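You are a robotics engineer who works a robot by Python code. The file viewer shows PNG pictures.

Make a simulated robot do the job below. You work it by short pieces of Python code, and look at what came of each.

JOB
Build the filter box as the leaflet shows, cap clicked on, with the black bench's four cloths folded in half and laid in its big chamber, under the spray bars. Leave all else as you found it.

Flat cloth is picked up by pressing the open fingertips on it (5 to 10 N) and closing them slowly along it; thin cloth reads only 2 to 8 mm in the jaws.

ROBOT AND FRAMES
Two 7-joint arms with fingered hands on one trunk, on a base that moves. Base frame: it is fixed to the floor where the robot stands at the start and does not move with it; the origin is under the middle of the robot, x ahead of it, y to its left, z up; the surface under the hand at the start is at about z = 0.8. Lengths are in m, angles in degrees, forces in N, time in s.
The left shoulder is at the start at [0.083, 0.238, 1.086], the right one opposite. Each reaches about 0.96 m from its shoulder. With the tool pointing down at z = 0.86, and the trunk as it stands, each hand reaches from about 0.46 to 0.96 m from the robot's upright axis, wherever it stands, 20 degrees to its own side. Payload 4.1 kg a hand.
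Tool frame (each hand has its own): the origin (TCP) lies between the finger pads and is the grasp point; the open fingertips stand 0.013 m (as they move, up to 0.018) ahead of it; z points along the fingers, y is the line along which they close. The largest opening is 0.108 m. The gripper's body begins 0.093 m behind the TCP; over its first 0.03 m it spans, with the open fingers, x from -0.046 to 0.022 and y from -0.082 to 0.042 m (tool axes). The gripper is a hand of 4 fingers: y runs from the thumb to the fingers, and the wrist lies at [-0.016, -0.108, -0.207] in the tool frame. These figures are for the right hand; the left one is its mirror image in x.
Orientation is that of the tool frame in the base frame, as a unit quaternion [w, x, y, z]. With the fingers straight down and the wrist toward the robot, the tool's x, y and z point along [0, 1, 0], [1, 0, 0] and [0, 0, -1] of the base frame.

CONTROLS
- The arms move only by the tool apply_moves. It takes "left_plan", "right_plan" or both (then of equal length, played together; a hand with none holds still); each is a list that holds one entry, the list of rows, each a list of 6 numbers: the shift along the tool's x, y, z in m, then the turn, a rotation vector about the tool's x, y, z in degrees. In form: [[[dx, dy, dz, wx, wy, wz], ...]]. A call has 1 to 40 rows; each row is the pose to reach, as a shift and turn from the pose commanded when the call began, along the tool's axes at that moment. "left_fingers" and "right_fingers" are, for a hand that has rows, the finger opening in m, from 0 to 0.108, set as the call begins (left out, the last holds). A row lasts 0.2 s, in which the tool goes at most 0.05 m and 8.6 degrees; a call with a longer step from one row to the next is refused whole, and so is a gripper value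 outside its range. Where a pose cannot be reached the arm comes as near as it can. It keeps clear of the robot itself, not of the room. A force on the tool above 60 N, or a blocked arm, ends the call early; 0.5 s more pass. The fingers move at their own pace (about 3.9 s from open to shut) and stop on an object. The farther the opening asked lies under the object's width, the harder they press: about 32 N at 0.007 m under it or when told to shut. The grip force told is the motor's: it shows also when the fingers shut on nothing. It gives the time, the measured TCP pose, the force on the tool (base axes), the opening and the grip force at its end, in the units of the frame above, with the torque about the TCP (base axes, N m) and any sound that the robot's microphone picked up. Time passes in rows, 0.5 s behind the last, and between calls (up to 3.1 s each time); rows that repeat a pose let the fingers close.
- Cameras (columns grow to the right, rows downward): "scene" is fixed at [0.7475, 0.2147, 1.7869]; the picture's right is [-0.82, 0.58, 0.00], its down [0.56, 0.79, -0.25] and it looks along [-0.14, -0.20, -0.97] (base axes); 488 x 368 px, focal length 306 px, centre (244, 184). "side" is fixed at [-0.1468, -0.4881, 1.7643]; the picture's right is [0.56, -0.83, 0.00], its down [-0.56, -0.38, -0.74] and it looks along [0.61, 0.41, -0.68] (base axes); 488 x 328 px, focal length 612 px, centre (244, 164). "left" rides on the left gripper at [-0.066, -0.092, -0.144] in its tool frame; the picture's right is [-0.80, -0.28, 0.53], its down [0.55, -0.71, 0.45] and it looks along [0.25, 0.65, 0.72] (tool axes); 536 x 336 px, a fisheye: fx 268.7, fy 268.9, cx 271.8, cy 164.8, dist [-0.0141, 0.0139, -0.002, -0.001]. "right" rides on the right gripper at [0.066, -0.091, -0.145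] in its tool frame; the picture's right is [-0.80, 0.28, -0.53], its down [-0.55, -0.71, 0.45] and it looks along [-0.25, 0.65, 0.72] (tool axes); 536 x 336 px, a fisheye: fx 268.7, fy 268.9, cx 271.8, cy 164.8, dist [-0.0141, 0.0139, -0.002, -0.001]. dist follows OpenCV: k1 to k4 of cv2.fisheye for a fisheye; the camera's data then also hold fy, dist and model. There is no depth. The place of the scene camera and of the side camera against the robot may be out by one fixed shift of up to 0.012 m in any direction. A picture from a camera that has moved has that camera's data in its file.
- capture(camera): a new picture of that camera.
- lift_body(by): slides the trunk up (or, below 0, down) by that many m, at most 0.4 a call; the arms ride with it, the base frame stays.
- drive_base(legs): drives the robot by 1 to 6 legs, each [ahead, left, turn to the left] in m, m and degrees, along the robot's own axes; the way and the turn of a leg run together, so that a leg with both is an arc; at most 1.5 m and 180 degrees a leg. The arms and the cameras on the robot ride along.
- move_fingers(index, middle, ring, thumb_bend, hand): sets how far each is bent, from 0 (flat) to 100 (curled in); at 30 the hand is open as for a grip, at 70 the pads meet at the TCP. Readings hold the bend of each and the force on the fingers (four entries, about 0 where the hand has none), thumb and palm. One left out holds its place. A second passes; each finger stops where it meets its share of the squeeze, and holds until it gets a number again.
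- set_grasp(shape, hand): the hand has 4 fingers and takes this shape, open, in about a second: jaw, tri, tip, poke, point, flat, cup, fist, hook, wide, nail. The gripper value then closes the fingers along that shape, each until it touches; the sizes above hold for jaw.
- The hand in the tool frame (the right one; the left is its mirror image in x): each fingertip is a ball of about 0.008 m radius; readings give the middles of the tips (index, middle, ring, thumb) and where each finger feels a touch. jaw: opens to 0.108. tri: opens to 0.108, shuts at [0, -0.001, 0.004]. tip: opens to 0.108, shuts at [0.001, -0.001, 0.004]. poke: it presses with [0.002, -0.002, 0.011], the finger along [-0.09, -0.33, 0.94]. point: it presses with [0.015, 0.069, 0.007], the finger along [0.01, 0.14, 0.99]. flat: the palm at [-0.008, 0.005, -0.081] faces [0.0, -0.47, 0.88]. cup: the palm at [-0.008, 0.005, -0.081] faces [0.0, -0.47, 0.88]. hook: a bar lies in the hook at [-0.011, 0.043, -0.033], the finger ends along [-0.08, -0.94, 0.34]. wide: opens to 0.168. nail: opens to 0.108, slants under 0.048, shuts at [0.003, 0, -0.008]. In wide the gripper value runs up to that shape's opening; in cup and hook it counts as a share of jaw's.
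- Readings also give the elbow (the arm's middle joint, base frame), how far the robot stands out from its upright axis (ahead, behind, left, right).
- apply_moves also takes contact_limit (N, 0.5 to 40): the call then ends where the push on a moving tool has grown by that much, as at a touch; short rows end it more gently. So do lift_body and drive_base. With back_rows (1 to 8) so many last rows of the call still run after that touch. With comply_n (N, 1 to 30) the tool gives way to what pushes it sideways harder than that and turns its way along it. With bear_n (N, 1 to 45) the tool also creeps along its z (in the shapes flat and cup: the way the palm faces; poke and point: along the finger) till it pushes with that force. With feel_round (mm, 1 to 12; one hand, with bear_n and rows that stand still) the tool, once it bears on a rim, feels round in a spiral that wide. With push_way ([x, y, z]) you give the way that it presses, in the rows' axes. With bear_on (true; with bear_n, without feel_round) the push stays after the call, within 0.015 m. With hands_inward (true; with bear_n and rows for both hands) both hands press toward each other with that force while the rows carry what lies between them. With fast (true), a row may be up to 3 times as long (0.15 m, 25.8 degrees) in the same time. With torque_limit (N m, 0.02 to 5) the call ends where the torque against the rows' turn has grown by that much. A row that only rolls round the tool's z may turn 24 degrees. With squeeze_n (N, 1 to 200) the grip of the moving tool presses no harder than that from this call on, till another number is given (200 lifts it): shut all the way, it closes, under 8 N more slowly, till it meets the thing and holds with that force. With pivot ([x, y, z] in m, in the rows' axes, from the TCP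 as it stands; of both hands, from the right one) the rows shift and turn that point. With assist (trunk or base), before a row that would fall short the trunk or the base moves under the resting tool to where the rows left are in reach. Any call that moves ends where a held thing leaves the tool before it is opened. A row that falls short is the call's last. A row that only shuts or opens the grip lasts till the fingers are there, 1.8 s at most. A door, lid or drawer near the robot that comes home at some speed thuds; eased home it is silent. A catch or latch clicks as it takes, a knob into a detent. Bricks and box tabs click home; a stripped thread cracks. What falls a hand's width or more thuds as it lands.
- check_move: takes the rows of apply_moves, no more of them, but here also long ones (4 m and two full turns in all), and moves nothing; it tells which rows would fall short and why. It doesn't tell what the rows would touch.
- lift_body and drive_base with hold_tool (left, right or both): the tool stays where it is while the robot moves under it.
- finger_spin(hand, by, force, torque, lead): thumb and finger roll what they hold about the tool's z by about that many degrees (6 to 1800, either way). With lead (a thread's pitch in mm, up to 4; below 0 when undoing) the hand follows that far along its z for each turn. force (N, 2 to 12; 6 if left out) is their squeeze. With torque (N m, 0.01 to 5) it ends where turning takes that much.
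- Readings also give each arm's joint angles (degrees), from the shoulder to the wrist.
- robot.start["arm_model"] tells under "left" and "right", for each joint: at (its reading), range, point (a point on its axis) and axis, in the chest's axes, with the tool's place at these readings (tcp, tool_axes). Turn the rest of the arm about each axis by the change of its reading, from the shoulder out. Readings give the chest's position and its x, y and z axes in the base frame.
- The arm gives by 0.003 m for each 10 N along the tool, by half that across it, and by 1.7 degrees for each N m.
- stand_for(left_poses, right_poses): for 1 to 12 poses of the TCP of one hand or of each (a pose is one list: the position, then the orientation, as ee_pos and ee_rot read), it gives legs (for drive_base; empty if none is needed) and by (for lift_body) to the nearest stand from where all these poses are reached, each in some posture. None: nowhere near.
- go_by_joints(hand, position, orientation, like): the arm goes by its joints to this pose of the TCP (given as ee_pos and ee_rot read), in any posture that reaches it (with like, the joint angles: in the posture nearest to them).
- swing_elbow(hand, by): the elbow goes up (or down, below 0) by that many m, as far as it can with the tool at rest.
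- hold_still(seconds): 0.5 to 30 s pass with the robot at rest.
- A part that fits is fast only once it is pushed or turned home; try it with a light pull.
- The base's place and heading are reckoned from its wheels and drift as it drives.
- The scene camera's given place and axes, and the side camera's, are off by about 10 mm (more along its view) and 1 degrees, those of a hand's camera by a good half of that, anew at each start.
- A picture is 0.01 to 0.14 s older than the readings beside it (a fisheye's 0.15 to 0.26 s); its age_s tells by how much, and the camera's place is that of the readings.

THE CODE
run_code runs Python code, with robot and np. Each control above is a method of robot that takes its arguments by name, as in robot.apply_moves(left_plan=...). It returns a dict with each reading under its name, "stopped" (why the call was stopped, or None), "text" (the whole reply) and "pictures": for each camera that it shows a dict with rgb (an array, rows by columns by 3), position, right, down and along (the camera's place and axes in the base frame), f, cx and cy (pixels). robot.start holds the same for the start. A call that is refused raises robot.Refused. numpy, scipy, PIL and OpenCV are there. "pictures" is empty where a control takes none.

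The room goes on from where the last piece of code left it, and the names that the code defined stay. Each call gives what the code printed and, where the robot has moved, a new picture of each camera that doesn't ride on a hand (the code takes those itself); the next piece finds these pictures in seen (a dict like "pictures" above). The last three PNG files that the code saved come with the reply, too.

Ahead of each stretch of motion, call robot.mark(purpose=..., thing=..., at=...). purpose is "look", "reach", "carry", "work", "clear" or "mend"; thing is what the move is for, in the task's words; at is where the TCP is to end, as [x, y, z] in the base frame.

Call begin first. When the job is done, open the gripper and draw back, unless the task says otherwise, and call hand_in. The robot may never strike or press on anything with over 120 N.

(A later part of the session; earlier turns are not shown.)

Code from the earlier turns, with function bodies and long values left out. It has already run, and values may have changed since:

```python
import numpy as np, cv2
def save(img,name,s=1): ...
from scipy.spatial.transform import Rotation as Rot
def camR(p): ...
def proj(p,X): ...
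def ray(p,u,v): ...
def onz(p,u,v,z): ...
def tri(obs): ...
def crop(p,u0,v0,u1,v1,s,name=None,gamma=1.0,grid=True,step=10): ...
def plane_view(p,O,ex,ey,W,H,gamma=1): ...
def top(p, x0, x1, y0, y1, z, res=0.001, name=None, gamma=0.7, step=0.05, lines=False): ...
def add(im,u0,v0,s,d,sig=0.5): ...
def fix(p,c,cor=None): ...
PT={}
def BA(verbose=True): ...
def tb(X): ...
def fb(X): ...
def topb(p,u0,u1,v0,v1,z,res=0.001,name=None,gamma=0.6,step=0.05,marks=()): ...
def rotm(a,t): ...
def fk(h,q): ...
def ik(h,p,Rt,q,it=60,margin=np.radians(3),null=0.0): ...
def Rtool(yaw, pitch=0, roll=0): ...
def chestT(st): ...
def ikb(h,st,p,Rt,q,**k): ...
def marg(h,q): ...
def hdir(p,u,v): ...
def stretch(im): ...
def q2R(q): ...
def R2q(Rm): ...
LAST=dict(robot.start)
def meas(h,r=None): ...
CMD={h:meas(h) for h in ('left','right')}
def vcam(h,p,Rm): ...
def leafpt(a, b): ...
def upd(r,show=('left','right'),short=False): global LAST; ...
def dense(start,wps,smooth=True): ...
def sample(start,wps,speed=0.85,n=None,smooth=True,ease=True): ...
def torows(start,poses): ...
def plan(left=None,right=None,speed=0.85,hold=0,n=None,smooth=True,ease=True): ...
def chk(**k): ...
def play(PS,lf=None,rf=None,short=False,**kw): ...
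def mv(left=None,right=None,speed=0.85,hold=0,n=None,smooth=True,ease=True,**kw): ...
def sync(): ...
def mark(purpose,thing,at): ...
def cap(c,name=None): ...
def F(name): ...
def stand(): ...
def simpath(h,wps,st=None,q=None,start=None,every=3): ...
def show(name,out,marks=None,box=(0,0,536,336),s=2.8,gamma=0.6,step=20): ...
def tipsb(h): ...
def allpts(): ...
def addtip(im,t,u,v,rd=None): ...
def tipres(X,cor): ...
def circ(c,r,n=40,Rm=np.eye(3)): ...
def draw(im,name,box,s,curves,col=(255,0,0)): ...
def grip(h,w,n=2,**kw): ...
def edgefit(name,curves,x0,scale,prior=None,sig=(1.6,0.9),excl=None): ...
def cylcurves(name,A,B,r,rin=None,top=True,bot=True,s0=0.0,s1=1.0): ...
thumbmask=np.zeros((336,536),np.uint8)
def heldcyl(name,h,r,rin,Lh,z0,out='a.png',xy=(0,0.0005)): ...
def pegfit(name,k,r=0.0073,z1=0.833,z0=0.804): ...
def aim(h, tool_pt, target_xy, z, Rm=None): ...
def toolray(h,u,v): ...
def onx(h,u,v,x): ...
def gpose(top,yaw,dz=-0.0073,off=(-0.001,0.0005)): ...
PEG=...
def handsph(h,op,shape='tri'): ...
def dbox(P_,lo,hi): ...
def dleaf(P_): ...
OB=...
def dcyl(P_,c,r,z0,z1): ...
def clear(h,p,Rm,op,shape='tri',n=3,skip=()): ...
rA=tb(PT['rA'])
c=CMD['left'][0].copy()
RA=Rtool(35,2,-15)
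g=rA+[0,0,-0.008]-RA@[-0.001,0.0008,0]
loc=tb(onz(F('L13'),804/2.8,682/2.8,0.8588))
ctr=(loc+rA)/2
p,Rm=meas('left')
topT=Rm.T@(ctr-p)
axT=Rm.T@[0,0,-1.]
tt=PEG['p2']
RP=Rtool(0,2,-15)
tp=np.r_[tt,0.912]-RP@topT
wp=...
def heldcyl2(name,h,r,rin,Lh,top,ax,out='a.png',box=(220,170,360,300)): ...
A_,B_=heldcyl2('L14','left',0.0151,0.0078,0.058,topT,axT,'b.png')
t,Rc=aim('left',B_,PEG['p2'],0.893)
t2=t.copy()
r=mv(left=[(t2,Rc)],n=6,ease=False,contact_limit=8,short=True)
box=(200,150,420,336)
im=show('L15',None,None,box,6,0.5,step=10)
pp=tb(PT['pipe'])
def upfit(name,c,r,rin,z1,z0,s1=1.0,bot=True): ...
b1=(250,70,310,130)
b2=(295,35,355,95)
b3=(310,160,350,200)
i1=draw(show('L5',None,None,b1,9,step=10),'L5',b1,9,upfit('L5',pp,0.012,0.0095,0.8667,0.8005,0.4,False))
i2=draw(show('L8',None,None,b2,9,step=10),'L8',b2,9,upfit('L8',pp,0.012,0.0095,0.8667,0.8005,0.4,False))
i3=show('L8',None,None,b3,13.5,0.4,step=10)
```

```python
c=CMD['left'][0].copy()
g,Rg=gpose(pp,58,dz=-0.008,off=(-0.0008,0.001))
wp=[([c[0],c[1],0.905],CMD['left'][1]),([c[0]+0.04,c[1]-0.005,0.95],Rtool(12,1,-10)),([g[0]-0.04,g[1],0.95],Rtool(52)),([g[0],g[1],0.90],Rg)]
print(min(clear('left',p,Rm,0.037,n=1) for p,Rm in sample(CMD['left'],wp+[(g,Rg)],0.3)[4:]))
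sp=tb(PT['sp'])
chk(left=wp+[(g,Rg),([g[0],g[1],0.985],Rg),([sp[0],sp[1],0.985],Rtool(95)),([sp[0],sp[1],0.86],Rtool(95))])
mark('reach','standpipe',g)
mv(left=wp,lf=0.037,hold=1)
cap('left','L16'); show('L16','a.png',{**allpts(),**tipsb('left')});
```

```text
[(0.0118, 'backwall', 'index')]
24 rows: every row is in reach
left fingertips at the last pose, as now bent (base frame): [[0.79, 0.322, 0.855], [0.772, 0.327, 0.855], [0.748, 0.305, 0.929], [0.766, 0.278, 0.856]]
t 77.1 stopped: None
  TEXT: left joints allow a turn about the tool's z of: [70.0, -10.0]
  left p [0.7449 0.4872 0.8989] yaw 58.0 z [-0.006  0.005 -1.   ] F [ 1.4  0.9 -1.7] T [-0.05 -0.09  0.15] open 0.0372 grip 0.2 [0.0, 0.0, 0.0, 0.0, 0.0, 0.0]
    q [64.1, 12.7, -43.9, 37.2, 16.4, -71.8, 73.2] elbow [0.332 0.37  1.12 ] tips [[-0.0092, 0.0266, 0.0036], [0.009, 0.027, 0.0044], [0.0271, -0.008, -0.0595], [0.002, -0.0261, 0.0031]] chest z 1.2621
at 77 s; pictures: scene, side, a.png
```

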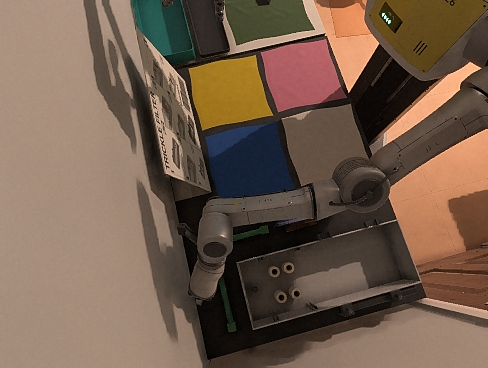

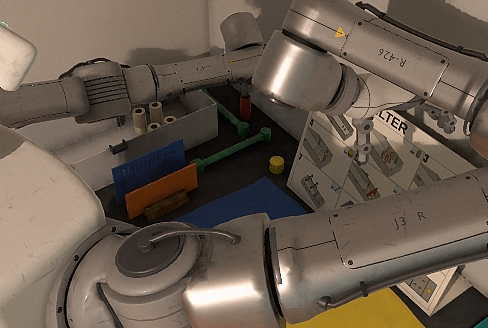

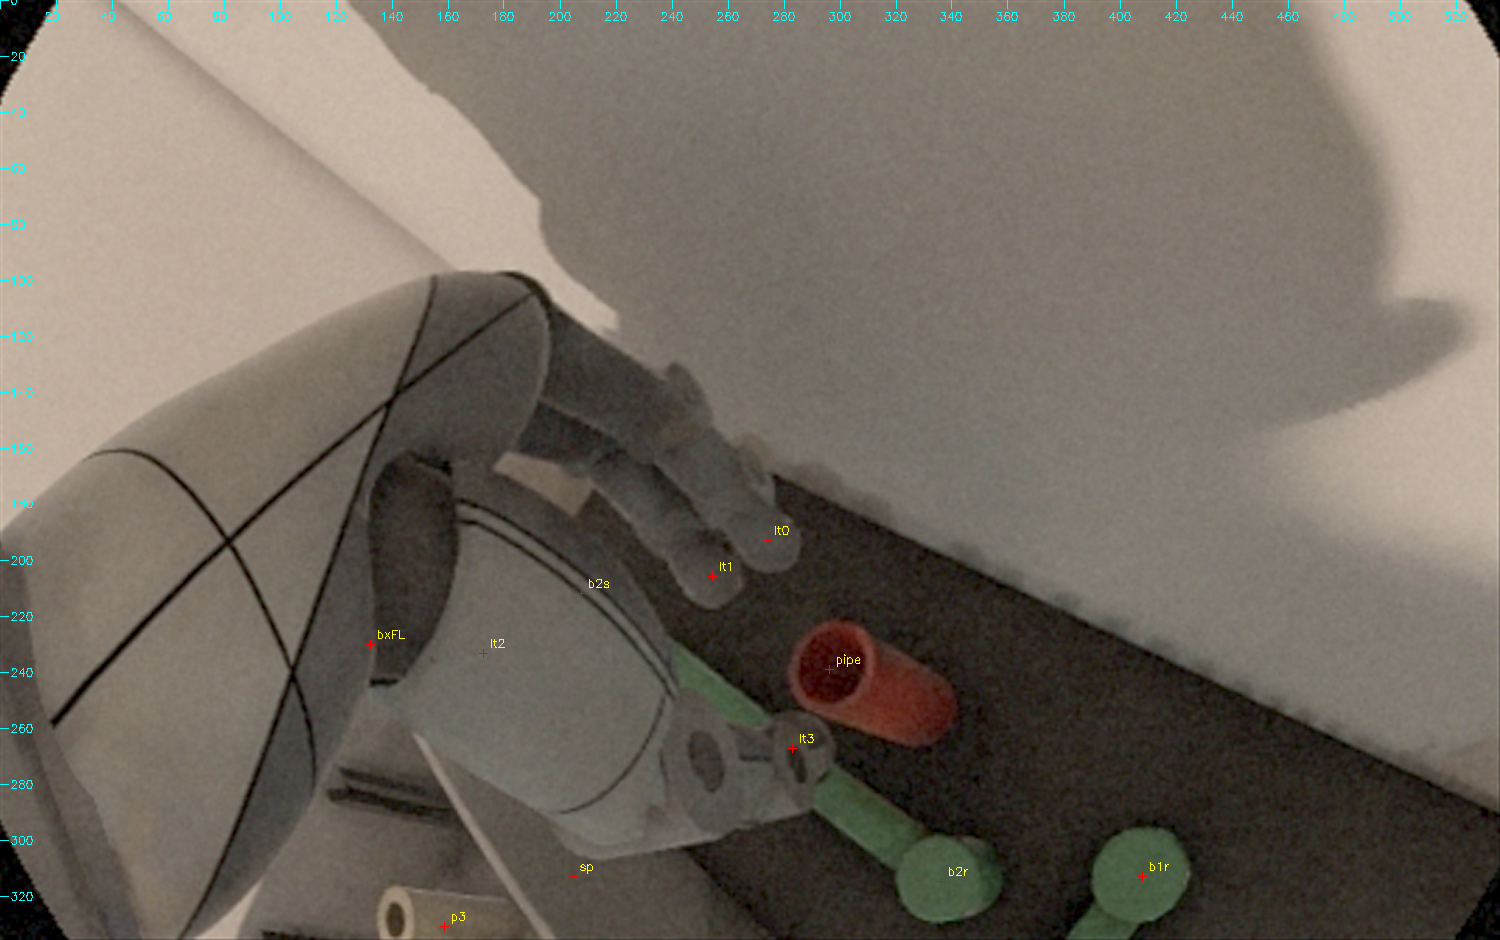

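```python
add('L16',0,0,2.8,dict(pipe=(832,665),b2r=(942,879),b1r=(1140,874)))
BA(False); pp=tb(PT['pipe']); sp=tb(PT['sp']); print(pp,sp,tb(PT['b1r']),tb(PT['b2r']))
b1=(270,210,350,275); save(draw(show('L16',None,None,b1,10,step=10),'L16',b1,10,upfit('L16',pp,0.0125,0.0098,pp[2],0.8005)),'c.png')
loc=tb(onz(F('L16'),832/2.8,665/2.8,pp[2])); ctr=(loc+pp)/2; print(loc)
t,Rc=aim('left',[-0.0008,0.001,0.004],ctr[:2],pp[2]-0.008)
r=mv(left=[(t,Rc)],n=4,ease=False,contact_limit=7,short=True)
assert not r['stopped']
grip('left',0.008,n=2,squeeze_n=32)
assert LAST['left_finger_force']>5 and LAST['left_opening']>0.011
p,Rm=meas('left'); topT=Rm.T@(ctr-p); axT=Rm.T@[0,0,-1.]; print('top in tool',topT,'axis',axT)
HP=pp[2]-0.8005
RP=Rtool(95); tp=np.r_[sp[:2],sp[2]+0.025+HP]-RP@topT
mark('carry','standpipe',[sp[0],sp[1],0.863])
wp=[([t[0]-0.004,t[1],0.93],Rc),([t[0]-0.035,t[1]+0.015,0.99],Rtool(65)),([tp[0]+0.015,tp[1]-0.01,0.99],Rtool(92)),([tp[0],tp[1],0.955],RP),(tp,RP)]
print(min(clear('left',p,Rm,0.016,n=1) for p,Rm in sample(CMD['left'],wp,0.3)))
mv(left=wp,hold=1,speed=0.75)
cap('left','L17')
A_,B_=heldcyl2('L17','left',0.0125,0.0098,HP,topT,axT,'b.png')
show('L17','a.png',{**allpts(),**tipsb('left')});
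```

```text
[0.74754319 0.48733738 0.86605721] [0.61816256 0.55625356 0.8263205 ] [0.73996714 0.39300814 0.82299328] [0.70890009 0.44133157 0.8230321 ]
L16 [0.7471 0.4878 0.0131 0.0101] 35.7
[0.74765203 0.48737399 0.86605721]
t 79.3 stopped: None
  TEXT: left joints allow a turn about the tool's z of: [60.0, 0.0]
  left p [0.7483 0.4865 0.8569] yaw 58.0 z [-0.006  0.005 -1.   ] F [ 0.2 -1.2 -0.4] T [ 0.27 -0.22  0.14] open 0.0372 grip 0.0 [0.1, 0.1, 0.0, 0.0, 0.1, 0.0]
t 81.0 stopped: None
  TEXT: left joints allow a turn about the tool's z of: [60.0, 0.0]
  left p [0.7483 0.4865 0.8569] yaw 58.0 z [-0.006  0.005 -1.   ] F [ 0.9 -1.2  0. ] T [ 0.2  -0.07  0.19] open 0.0152 grip 22.4 [11.8, 13.5, 0.1, 0.0, 21.0, 0.0]
    q [66.5, 8.4, -50.1, 23.3, 20.9, -61.8, 74.4] elbow [0.344 0.34  1.124] tips [[-0.0098, 0.0139, 0.004], [0.0085, 0.0163, 0.0045], [0.0265, -0.0063, -0.0677], [0.0005, -0.0166, 0.0031]] chest z 1.261
top in tool [ 0.00113066  0.00032122 -0.00914907] axis [-7.15225033e-03 -9.20032201e-04  9.99973999e-01]
[(0.0093, 'boxF', 'index')]
t 84.8 stopped: None
  TEXT: left joints allow a turn about the tool's z of: [150.0, -30.0]
  left p [0.6199 0.5563 0.9065] yaw 94.7 z [-0.003 -0.003 -1.   ] F [-1.  -0.7 -0.6] T [ 0.08 -0.19  0.05] open 0.0141 grip 19.7 [9.6, 10.1, 0.1, 0.0, 18.1, 0.0]
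    q [52.4, 20.4, -33.6, 59.5, 7.4, -103.0, 98.0] elbow [0.274 0.427 1.068] tips [[-0.0119, 0.0139, 0.0043], [0.0082, 0.0165, 0.0048], [0.028, -0.0037, -0.0703], [0.0005, -0.0166, 0.0031]] chest z 1.2618
top [ 0.0003  0.0004 -0.0089] bottom [ 0.0013 -0.003   0.0565] world axis [-0.014 -0.055 -0.998] score 24.4
at 85 s; pictures: scene, side, c.png, b.png, a.png
```

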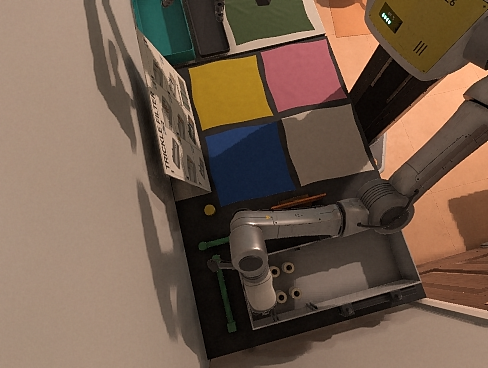

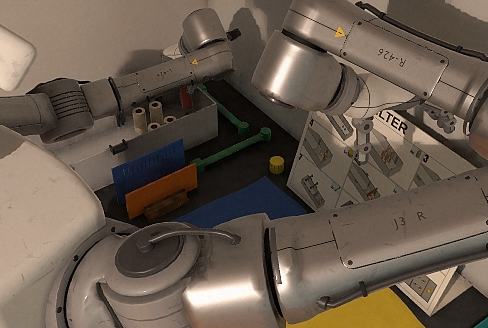

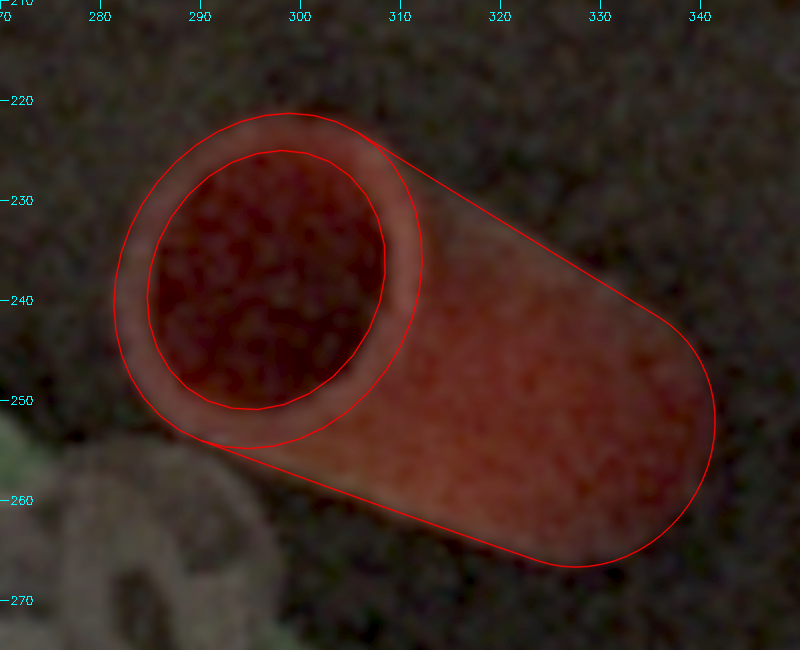

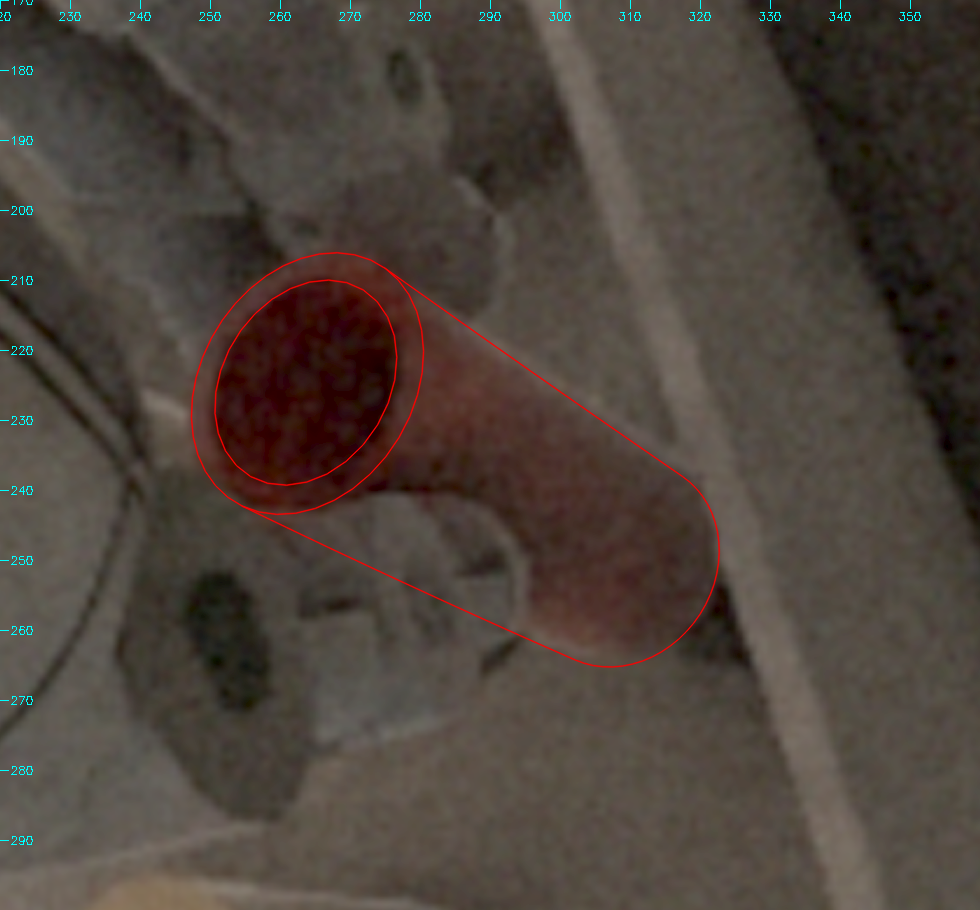

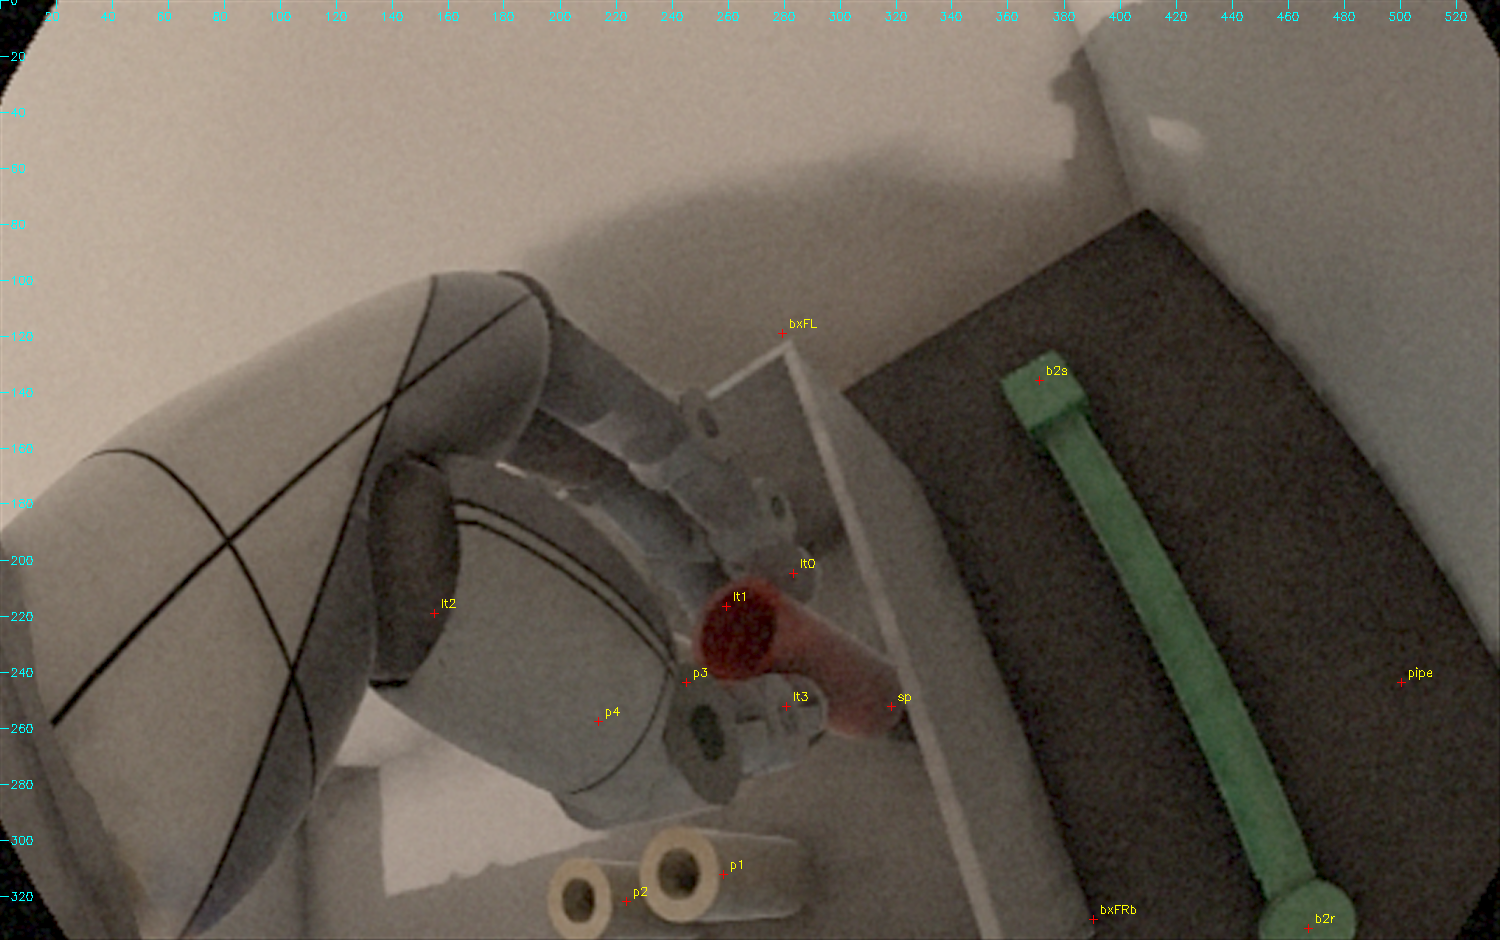

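```python
a=show('L17',None,None,(260,100,400,170),8,step=10); b=show('L17',None,None,(180,285,320,336),8,step=10); c_=show('L17',None,None,(360,285,500,336),8,step=10)
save(np.vstack([a,b,c_]),'a.png')
ims=[]
for nm,bx in (('L8',(310,160,350,200)),('L11',(292,130,332,170)),('L0',(290,102,330,142)),('L9',(295,140,335,180))):
    cv=cylcurves(nm,np.r_[sp[:2],0.822],np.r_[sp[:2],0.8045],0.0095)
    im=show(nm,None,None,bx,9,0.5,step=10); im=np.clip((im-im.mean())*2.5+128,0,255).astype(np.uint8); ims.append(np.vstack([im,draw(im.copy(),nm,bx,9,cv)]))
save(np.hstack(ims),'b.png')
```

```text
at 85 s; pictures: a.png, b.png
```

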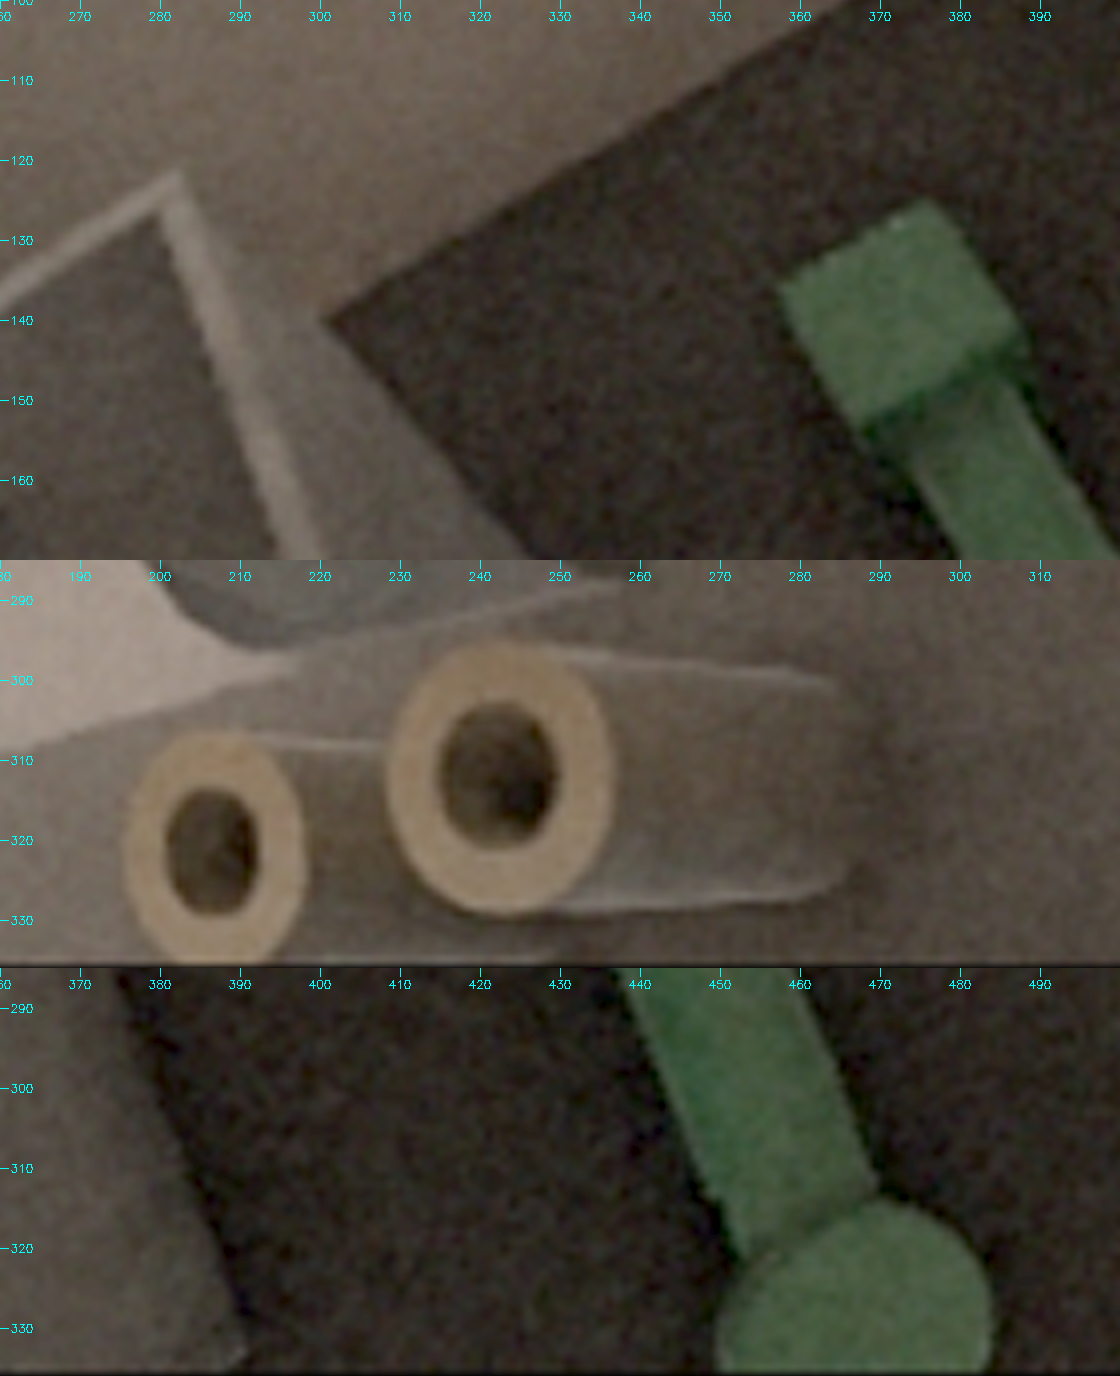

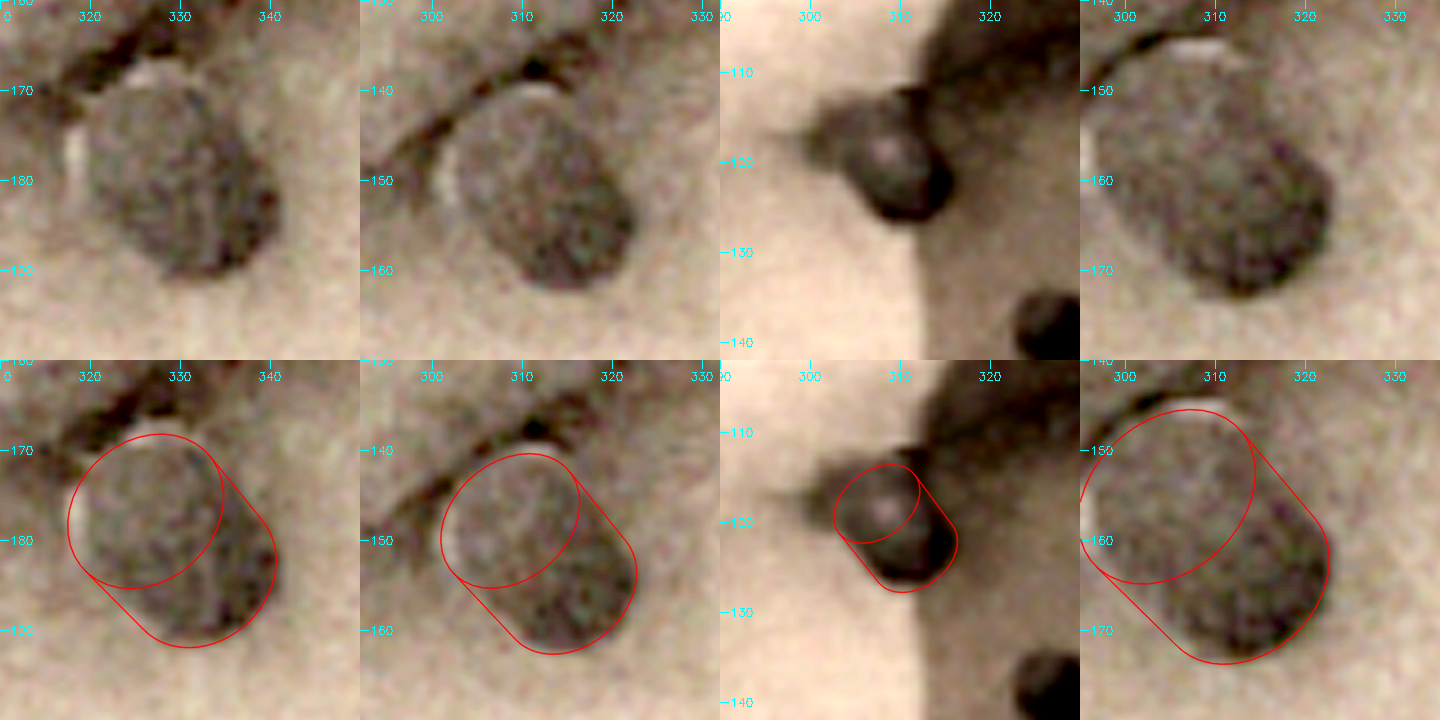

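```python
print(tb(onz(F('L17'),180+498/8,285+(774-560)/8,0.8625)),PEG['p1'],tb(onz(F('L17'),180+212/8,285+(851-560)/8,0.8625)),PEG['p2'])
add('L17',260,100,8,dict(bxFL=(180,170),b2s=(896,310)))
add('L17',360,285,8,dict(bxFRb=(248,1352-968),b2r=(862,1335-968)))
BA(); sp=tb(PT['sp']); print(sp,tb(PT['bxFL']),tb(PT['bxFR']),tb(PT['b2s']))
print(tb(onz(F('L17'),180+498/8,285+(774-560)/8,0.8625)),tb(onz(F('L17'),180+212/8,285+(851-560)/8,0.8625)))
A_,B_=heldcyl2('L17','left',0.0128,0.010,HP,topT,axT,'b.png')
def upright(h,A,B,frac=1.0):
    p,Rm=meas(h); a=Rm@(B-A); a/=np.linalg.norm(a); w=np.cross(a,[0,0,-1.]); return Rot.from_rotvec(frac*w).as_matrix()@CMD[h][1]
Rn=upright('left',A_,B_,0.8)
t,Rc=aim('left',B_,[0.6182,0.5558],0.89,Rn); print(t,Rc[:,2],clear('left',[t[0],t[1],0.86],Rc,0.025))
```

```text
[0.55110014 0.51904609 0.8625    ] [0.5498 0.5192] [0.50739423 0.5187046  0.8625    ] [0.5058 0.5192]
scene [-0.5  2.2  4.8] [-0.5  -0.17 -0.13]
side [-6.   0.7 -4.7] [ 0.05  0.21 -0.04]
left [-0.5 -4.9  9.2] [ 0.21 -0.41 -0.13]
right [ 0.4 -1.   2.1] [-0.28  0.17 -0.27]
rms 0.5138467296173651 [('L0', 'b1s', array([ 2.5, -1.1])), ('L0', 'bxFL', array([1.9, 0.5]))]
[0.61823401 0.55603695 0.82616161] [0.64912442 0.64546277 0.90033195] [0.64889586 0.46633799 0.90051758] [0.70893639 0.63565627 0.82673975]
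[0.55122258 0.51919638 0.8625    ] [0.50759537 0.51885735 0.8625    ]
top [ 0.0004  0.0006 -0.0087] bottom [ 0.0016 -0.0025  0.0567] world axis [-0.017 -0.053 -0.998] score 23.5
[0.61842109 0.55594121 0.89122865] [ 0.0132873   0.04226607 -0.99901803] [(0.009, 'boxF', 'index'), (0.0277, 'boxL', 'middle'), (0.0319, 'boxR', 'thumb')]
at 85 s; pictures: b.png
```

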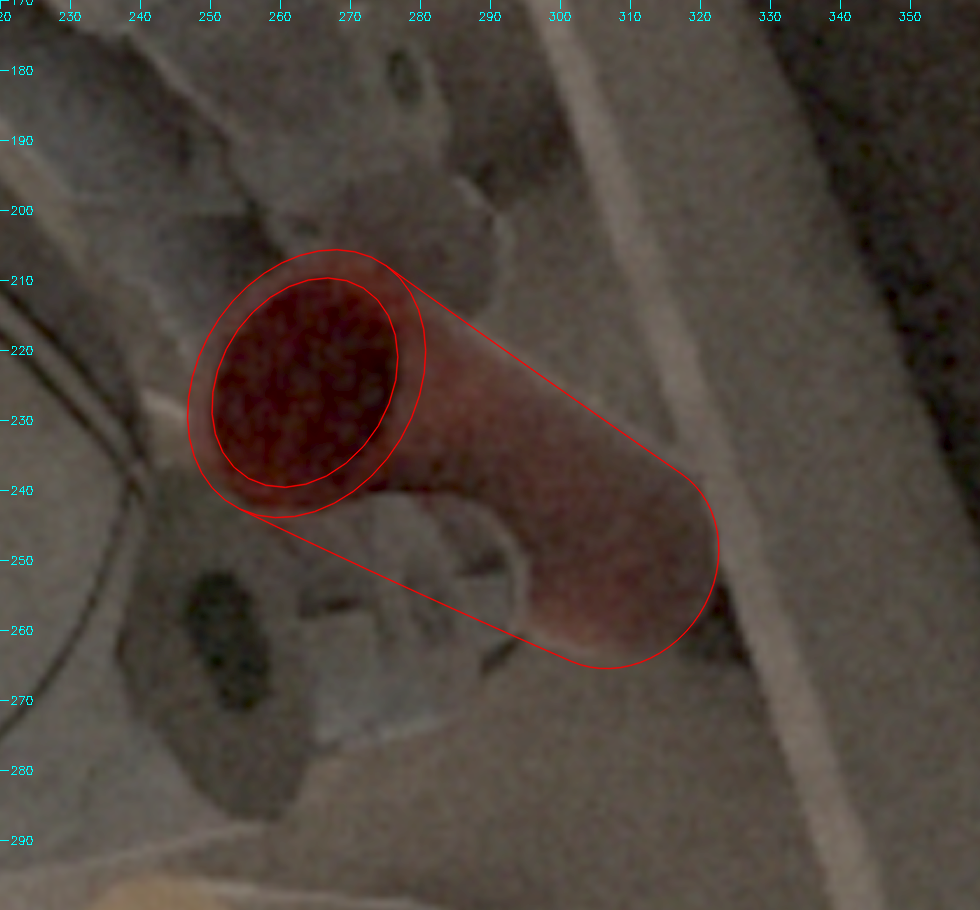

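```python
t,Rc=aim('left',B_,[0.6189,0.5557],0.889,Rn)
mv(left=[(t,Rc)],speed=0.3,short=True)
t2=t.copy(); t2[2]=0.856
r=mv(left=[(t2,Rc)],n=10,ease=False,contact_limit=10)
cap('left','L18'); A2,B2=heldcyl2('L18','left',0.0128,0.010,HP,A_,(B_-A_)/HP,'b.png')
p,Rm=meas('left'); print(p+Rm@A2,p+Rm@B2)
```

```text
t 85.8 stopped: None
  TEXT: left joints allow a turn about the tool's z of: [150.0, -30.0]
  left p [0.6196 0.5557 0.8899] yaw 95.1 z [ 0.012  0.038 -0.999] F [ 0.7 -0.2 -0.5] T [ 0.08 -0.04  0.13] open 0.0141 grip 19.5 [9.7, 10.1, 0.0, 0.0, 18.2, 0.2]
t 88.2 stopped: None
  TEXT: left joints allow a turn about the tool's z of: [150.0, -20.0]
  left p [0.6189 0.5562 0.8598] yaw 95.1 z [ 0.015  0.042 -0.999] F [0.8 0.4 8. ] T [ 0.23 -0.16  0.12] open 0.0152 grip 31.7 [25.6, 28.0, 0.1, 0.0, 33.0, 0.1]
    q [50.2, 18.3, -36.0, 54.8, 4.2, -96.9, 101.8] elbow [0.268 0.414 1.051] tips [[-0.0071, 0.0152, 0.0037], [0.0082, 0.0154, 0.0045], [0.028, -0.0037, -0.0703], [0.0005, -0.0166, 0.0031]] chest z 1.262
top [ 0.0009  0.0015 -0.0087] bottom [ 0.0066 -0.0154  0.0544] world axis [-0.05  -0.222 -0.974] score 18.3
[0.61772397 0.55716734 0.86849148] [0.614414   0.54260352 0.8046582 ]
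at 88 s; pictures: scene, side, b.png
```

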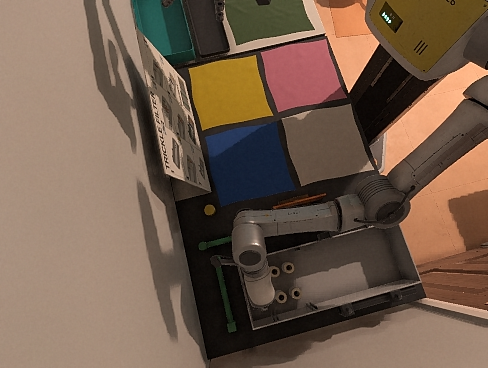

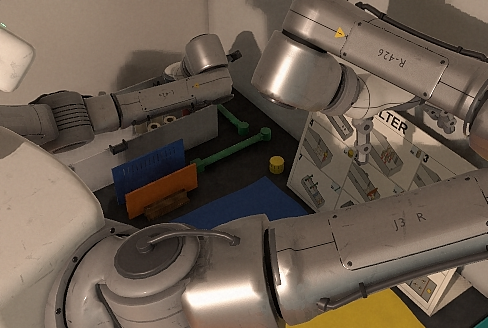

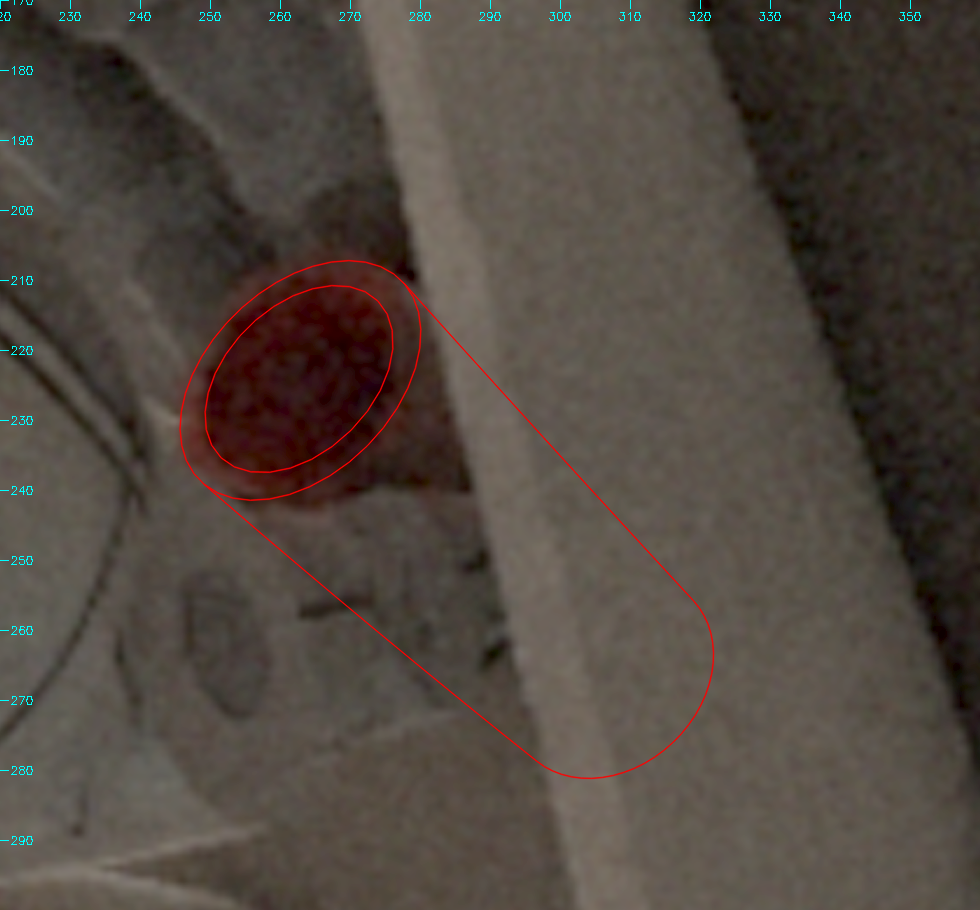

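```python
c,Rc=CMD['left']; c=c.copy(); c[2]=0.8605
mark('clear','standpipe',[c[0],c[1],0.94])
play({'left':[(c,Rc)]},lf=0.034,short=True)
if LAST['left_opening']<0.029: grip('left',0.034,n=1,short=True)
cp=tb(PT['cap']); g,Rg=gpose(cp,20,dz=-0.006,off=(-0.0005,0.0008))
print(cp,clear('left',g,Rg,0.046))
mark('reach','cap',g)
mv(left=[([c[0],c[1],0.92],Rtool(95))],speed=0.6,short=True)
cap('left','L19')
wp=[([c[0]+0.01,c[1]-0.03,0.945],Rtool(88)),([g[0]-0.01,g[1]+0.05,0.93],Rtool(28)),([g[0],g[1],0.865],Rg)]
print(min(clear('left',p,Rm,0.046,n=1) for p,Rm in sample(CMD['left'],wp,0.3)))
mv(left=wp,lf=0.046,hold=1)
cap('left','L20')
box=(220,170,360,300); im=show('L19',None,None,box,7,step=10); save(draw(im,'L19',box,7,cylcurves('L19',np.array([0.6189,0.5557,0.87]),np.array([0.6189,0.5557,0.8045]),0.0128,0.01)),'b.png')
box=(220,170,380,310); im=show('L20',None,None,box,7,step=10); save(draw(im,'L20',box,7,upfit('L20',cp,0.0165,None,cp[2],0.8005)),'a.png')
```

```text
t 89.0 stopped: None
  TEXT: left joints allow a turn about the tool's z of: [150.0, -20.0]
  left p [0.6191 0.5559 0.86  ] yaw 95.1 z [ 0.014  0.038 -0.999] F [ 0.9 -0.1  0.8] T [ 0.11 -0.1   0.12] open 0.0198 grip 0.0 [1.4, 1.6, 0.0, 0.0, 1.4, 0.1]
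t 89.8 stopped: None
  TEXT: left joints allow a turn about the tool's z of: [150.0, -20.0]
  left p [0.6191 0.5554 0.8596] yaw 95.1 z [ 0.014  0.038 -0.999] F [ 0.8 -0.4 -0.4] T [ 0.1  -0.13  0.09] open 0.0357 grip 0.1 [0.0, 0.1, 0.0, 0.1, 0.0, 0.1]
[0.69338564 0.28914259 0.82624875] [(0.0077, 'bench', 'index'), (0.0353, 'leaflet', 'palm'), (0.0489, 'backwall', 'middle')]
t 90.6 stopped: None
  TEXT: left joints allow a turn about the tool's z of: [150.0, -30.0]
  left p [0.619  0.556  0.9198] yaw 95.0 z [-0.003  0.003 -1.   ] F [ 1.9 -0.2 -1.3] T [0.1  0.07 0.12] open 0.0353 grip 0.1 [0.0, 0.0, 0.0, 0.1, 0.1, 0.0]
[(0.0176, 'boxF', 'index')]
t 93.8 stopped: None
  TEXT: left joints allow a turn about the tool's z of: [90.0, -70.0]
  left p [0.6918 0.2889 0.8638] yaw 20.1 z [-0.004 -0.005 -1.   ] F [ 0.8 -0.  -0.6] T [-0.   -0.13  0.13] open 0.0452 grip 0.0 [0.0, 0.1, 0.0, 0.0, 0.0, 0.1]
    q [48.8, 14.9, -50.1, 76.4, 16.1, -74.3, 57.7] elbow [0.267 0.388 1.031] tips [[-0.0088, 0.0308, 0.0045], [0.0098, 0.0309, 0.0037], [0.0272, -0.0075, -0.06], [0.0034, -0.0317, 0.0029]] chest z 1.2611
L20 [ 0.6947  0.289   0.0171 -0.001 ] 36.3
at 94 s; pictures: scene, side, b.png, a.png
```

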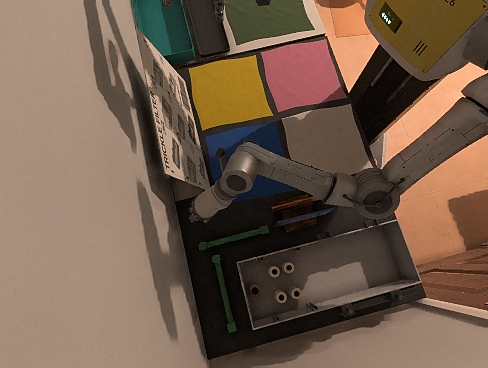

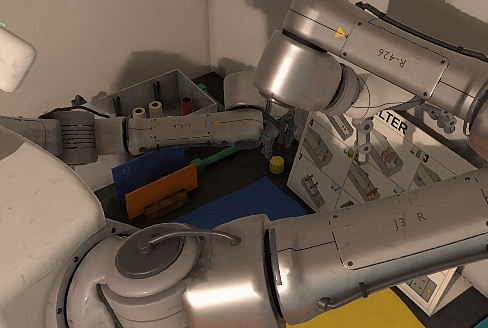

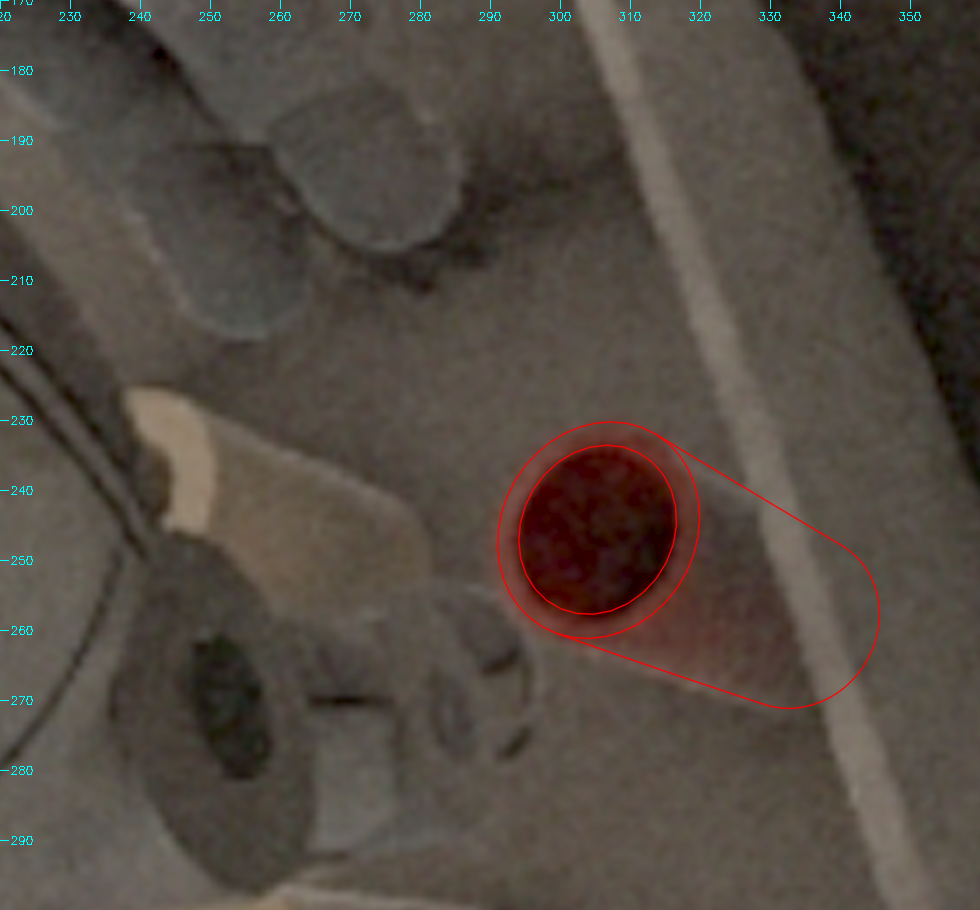

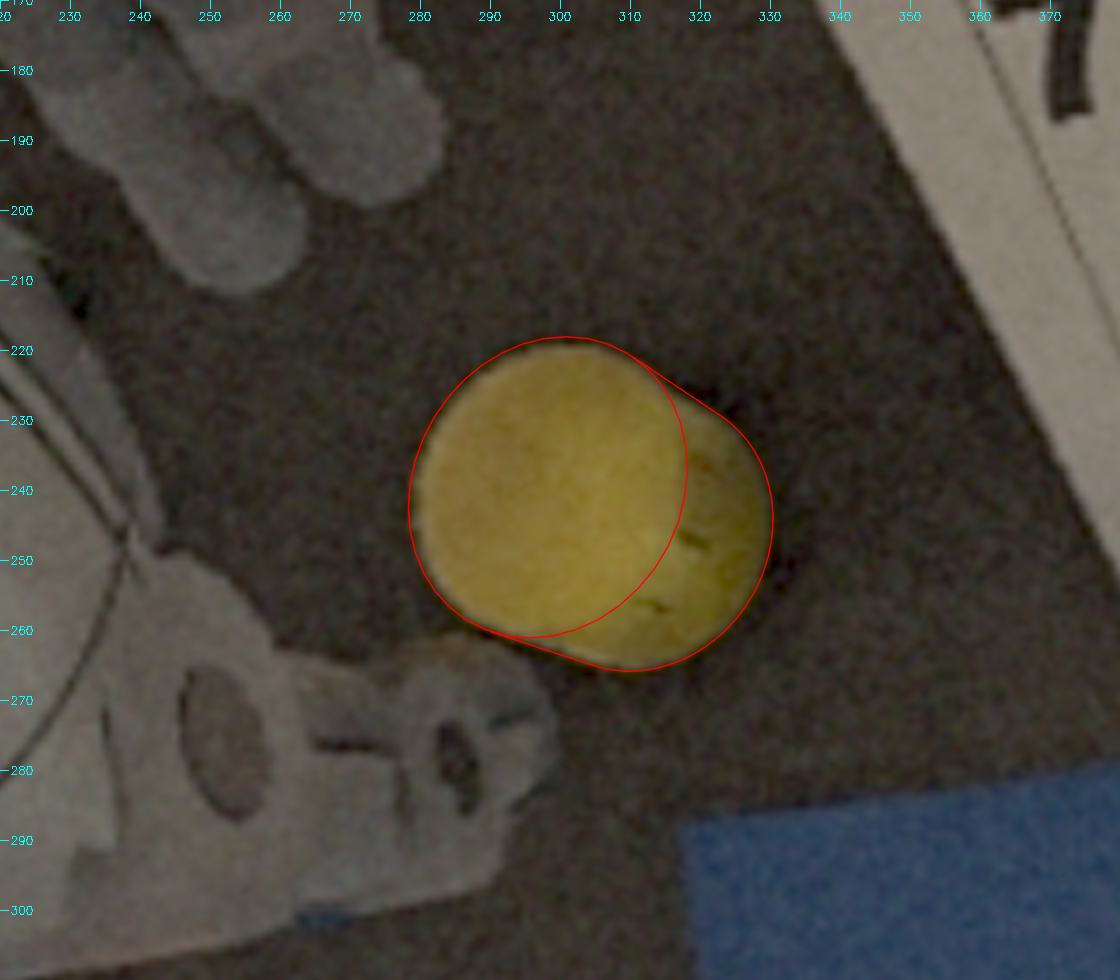

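```python
ctr=np.array([0.6942,0.289,0.8262]); HC=0.0257
t,Rc=aim('left',[-0.0005,0.0008,0.004],ctr[:2],0.8205)
r=mv(left=[(t,Rc)],speed=0.35,short=True)
grip('left',0.012,n=2)
assert LAST['left_finger_force']>5 and LAST['left_opening']>0.018
p,Rm=meas('left'); topT=Rm.T@(ctr-p); axT=Rm.T@[0,0,-1.]; print('top in tool',topT,'axis',axT)
PIPE=np.array([0.6189,0.5555,0.870])
RP=Rtool(95); tp=PIPE+[0,0,0.018+HC]-RP@topT
mark('carry','cap',[PIPE[0],PIPE[1],0.872])
wp=[([t[0]-0.003,t[1]+0.003,0.88],Rc),([t[0]-0.03,t[1]+0.09,0.955],Rtool(45)),([tp[0]+0.005,tp[1]-0.02,0.955],Rtool(92)),([tp[0],tp[1],0.935],RP),(tp,RP)]
print(min(clear('left',p,Rm,0.024,n=1) for p,Rm in sample(CMD['left'],wp,0.3)))
mv(left=wp,hold=1,speed=0.75)
cap('left','L21')
A_,B_=heldcyl2('L21','left',0.0166,None,HC,topT,axT,'b.png')
show('L21','a.png',{**allpts(),**tipsb('left')});
```

```text
t 94.9 stopped: None
  TEXT: left joints allow a turn about the tool's z of: [90.0, -70.0]
  left p [0.6932 0.2891 0.8209] yaw 20.1 z [-0.004 -0.005 -1.   ] F [-0.3 -0.4  0.2] T [ 0.14 -0.18  0.04] open 0.0452 grip 0.1 [0.0, 0.0, 0.0, 0.0, 0.1, 0.0]
t 96.6 stopped: None
  TEXT: left joints allow a turn about the tool's z of: [90.0, -70.0]
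  left p [0.6932 0.2891 0.8208] yaw 20.1 z [-0.004 -0.005 -1.   ] F [ 0.4 -0.3  0.4] T [ 0.09 -0.03  0.02] open 0.0224 grip 32.0 [17.2, 15.8, 0.0, 0.1, 31.0, 0.0]
    q [47.4, 13.6, -52.4, 70.7, 14.6, -68.2, 58.9] elbow [0.262 0.379 1.022] tips [[-0.0089, 0.021, 0.0039], [0.0098, 0.0202, 0.004], [0.027, -0.0059, -0.0679], [0.001, -0.0193, 0.0032]] chest z 1.2618
top in tool [-0.00044371  0.00091391 -0.00540399] axis [0.00286074 0.00564147 0.99997999]
[(0.0105, 'boxF', 'index')]
t 100.5 stopped: None
  TEXT: left joints allow a turn about the tool's z of: [150.0, -30.0]
  left p [0.6189 0.5551 0.9073] yaw 95.0 z [-0.005 -0.003 -1.   ] F [ 0.3 -0.4 -2.4] T [ 0.3  -0.11  0.15] open 0.022 grip 32.2 [16.4, 15.6, 0.0, 0.0, 29.9, 0.0]
    q [52.4, 20.1, -33.2, 59.6, 7.0, -103.5, 98.0] elbow [0.274 0.426 1.067] tips [[-0.0098, 0.0196, 0.0035], [0.0098, 0.0202, 0.004], [0.0275, -0.0053, -0.0705], [0.001, -0.0193, 0.0032]] chest z 1.2616
top [-0.0004  0.001  -0.0051] bottom [0.0005 0.0023 0.0206] world axis [-0.042  0.042 -0.998] score 20.4
at 101 s; pictures: scene, side, b.png, a.png
```

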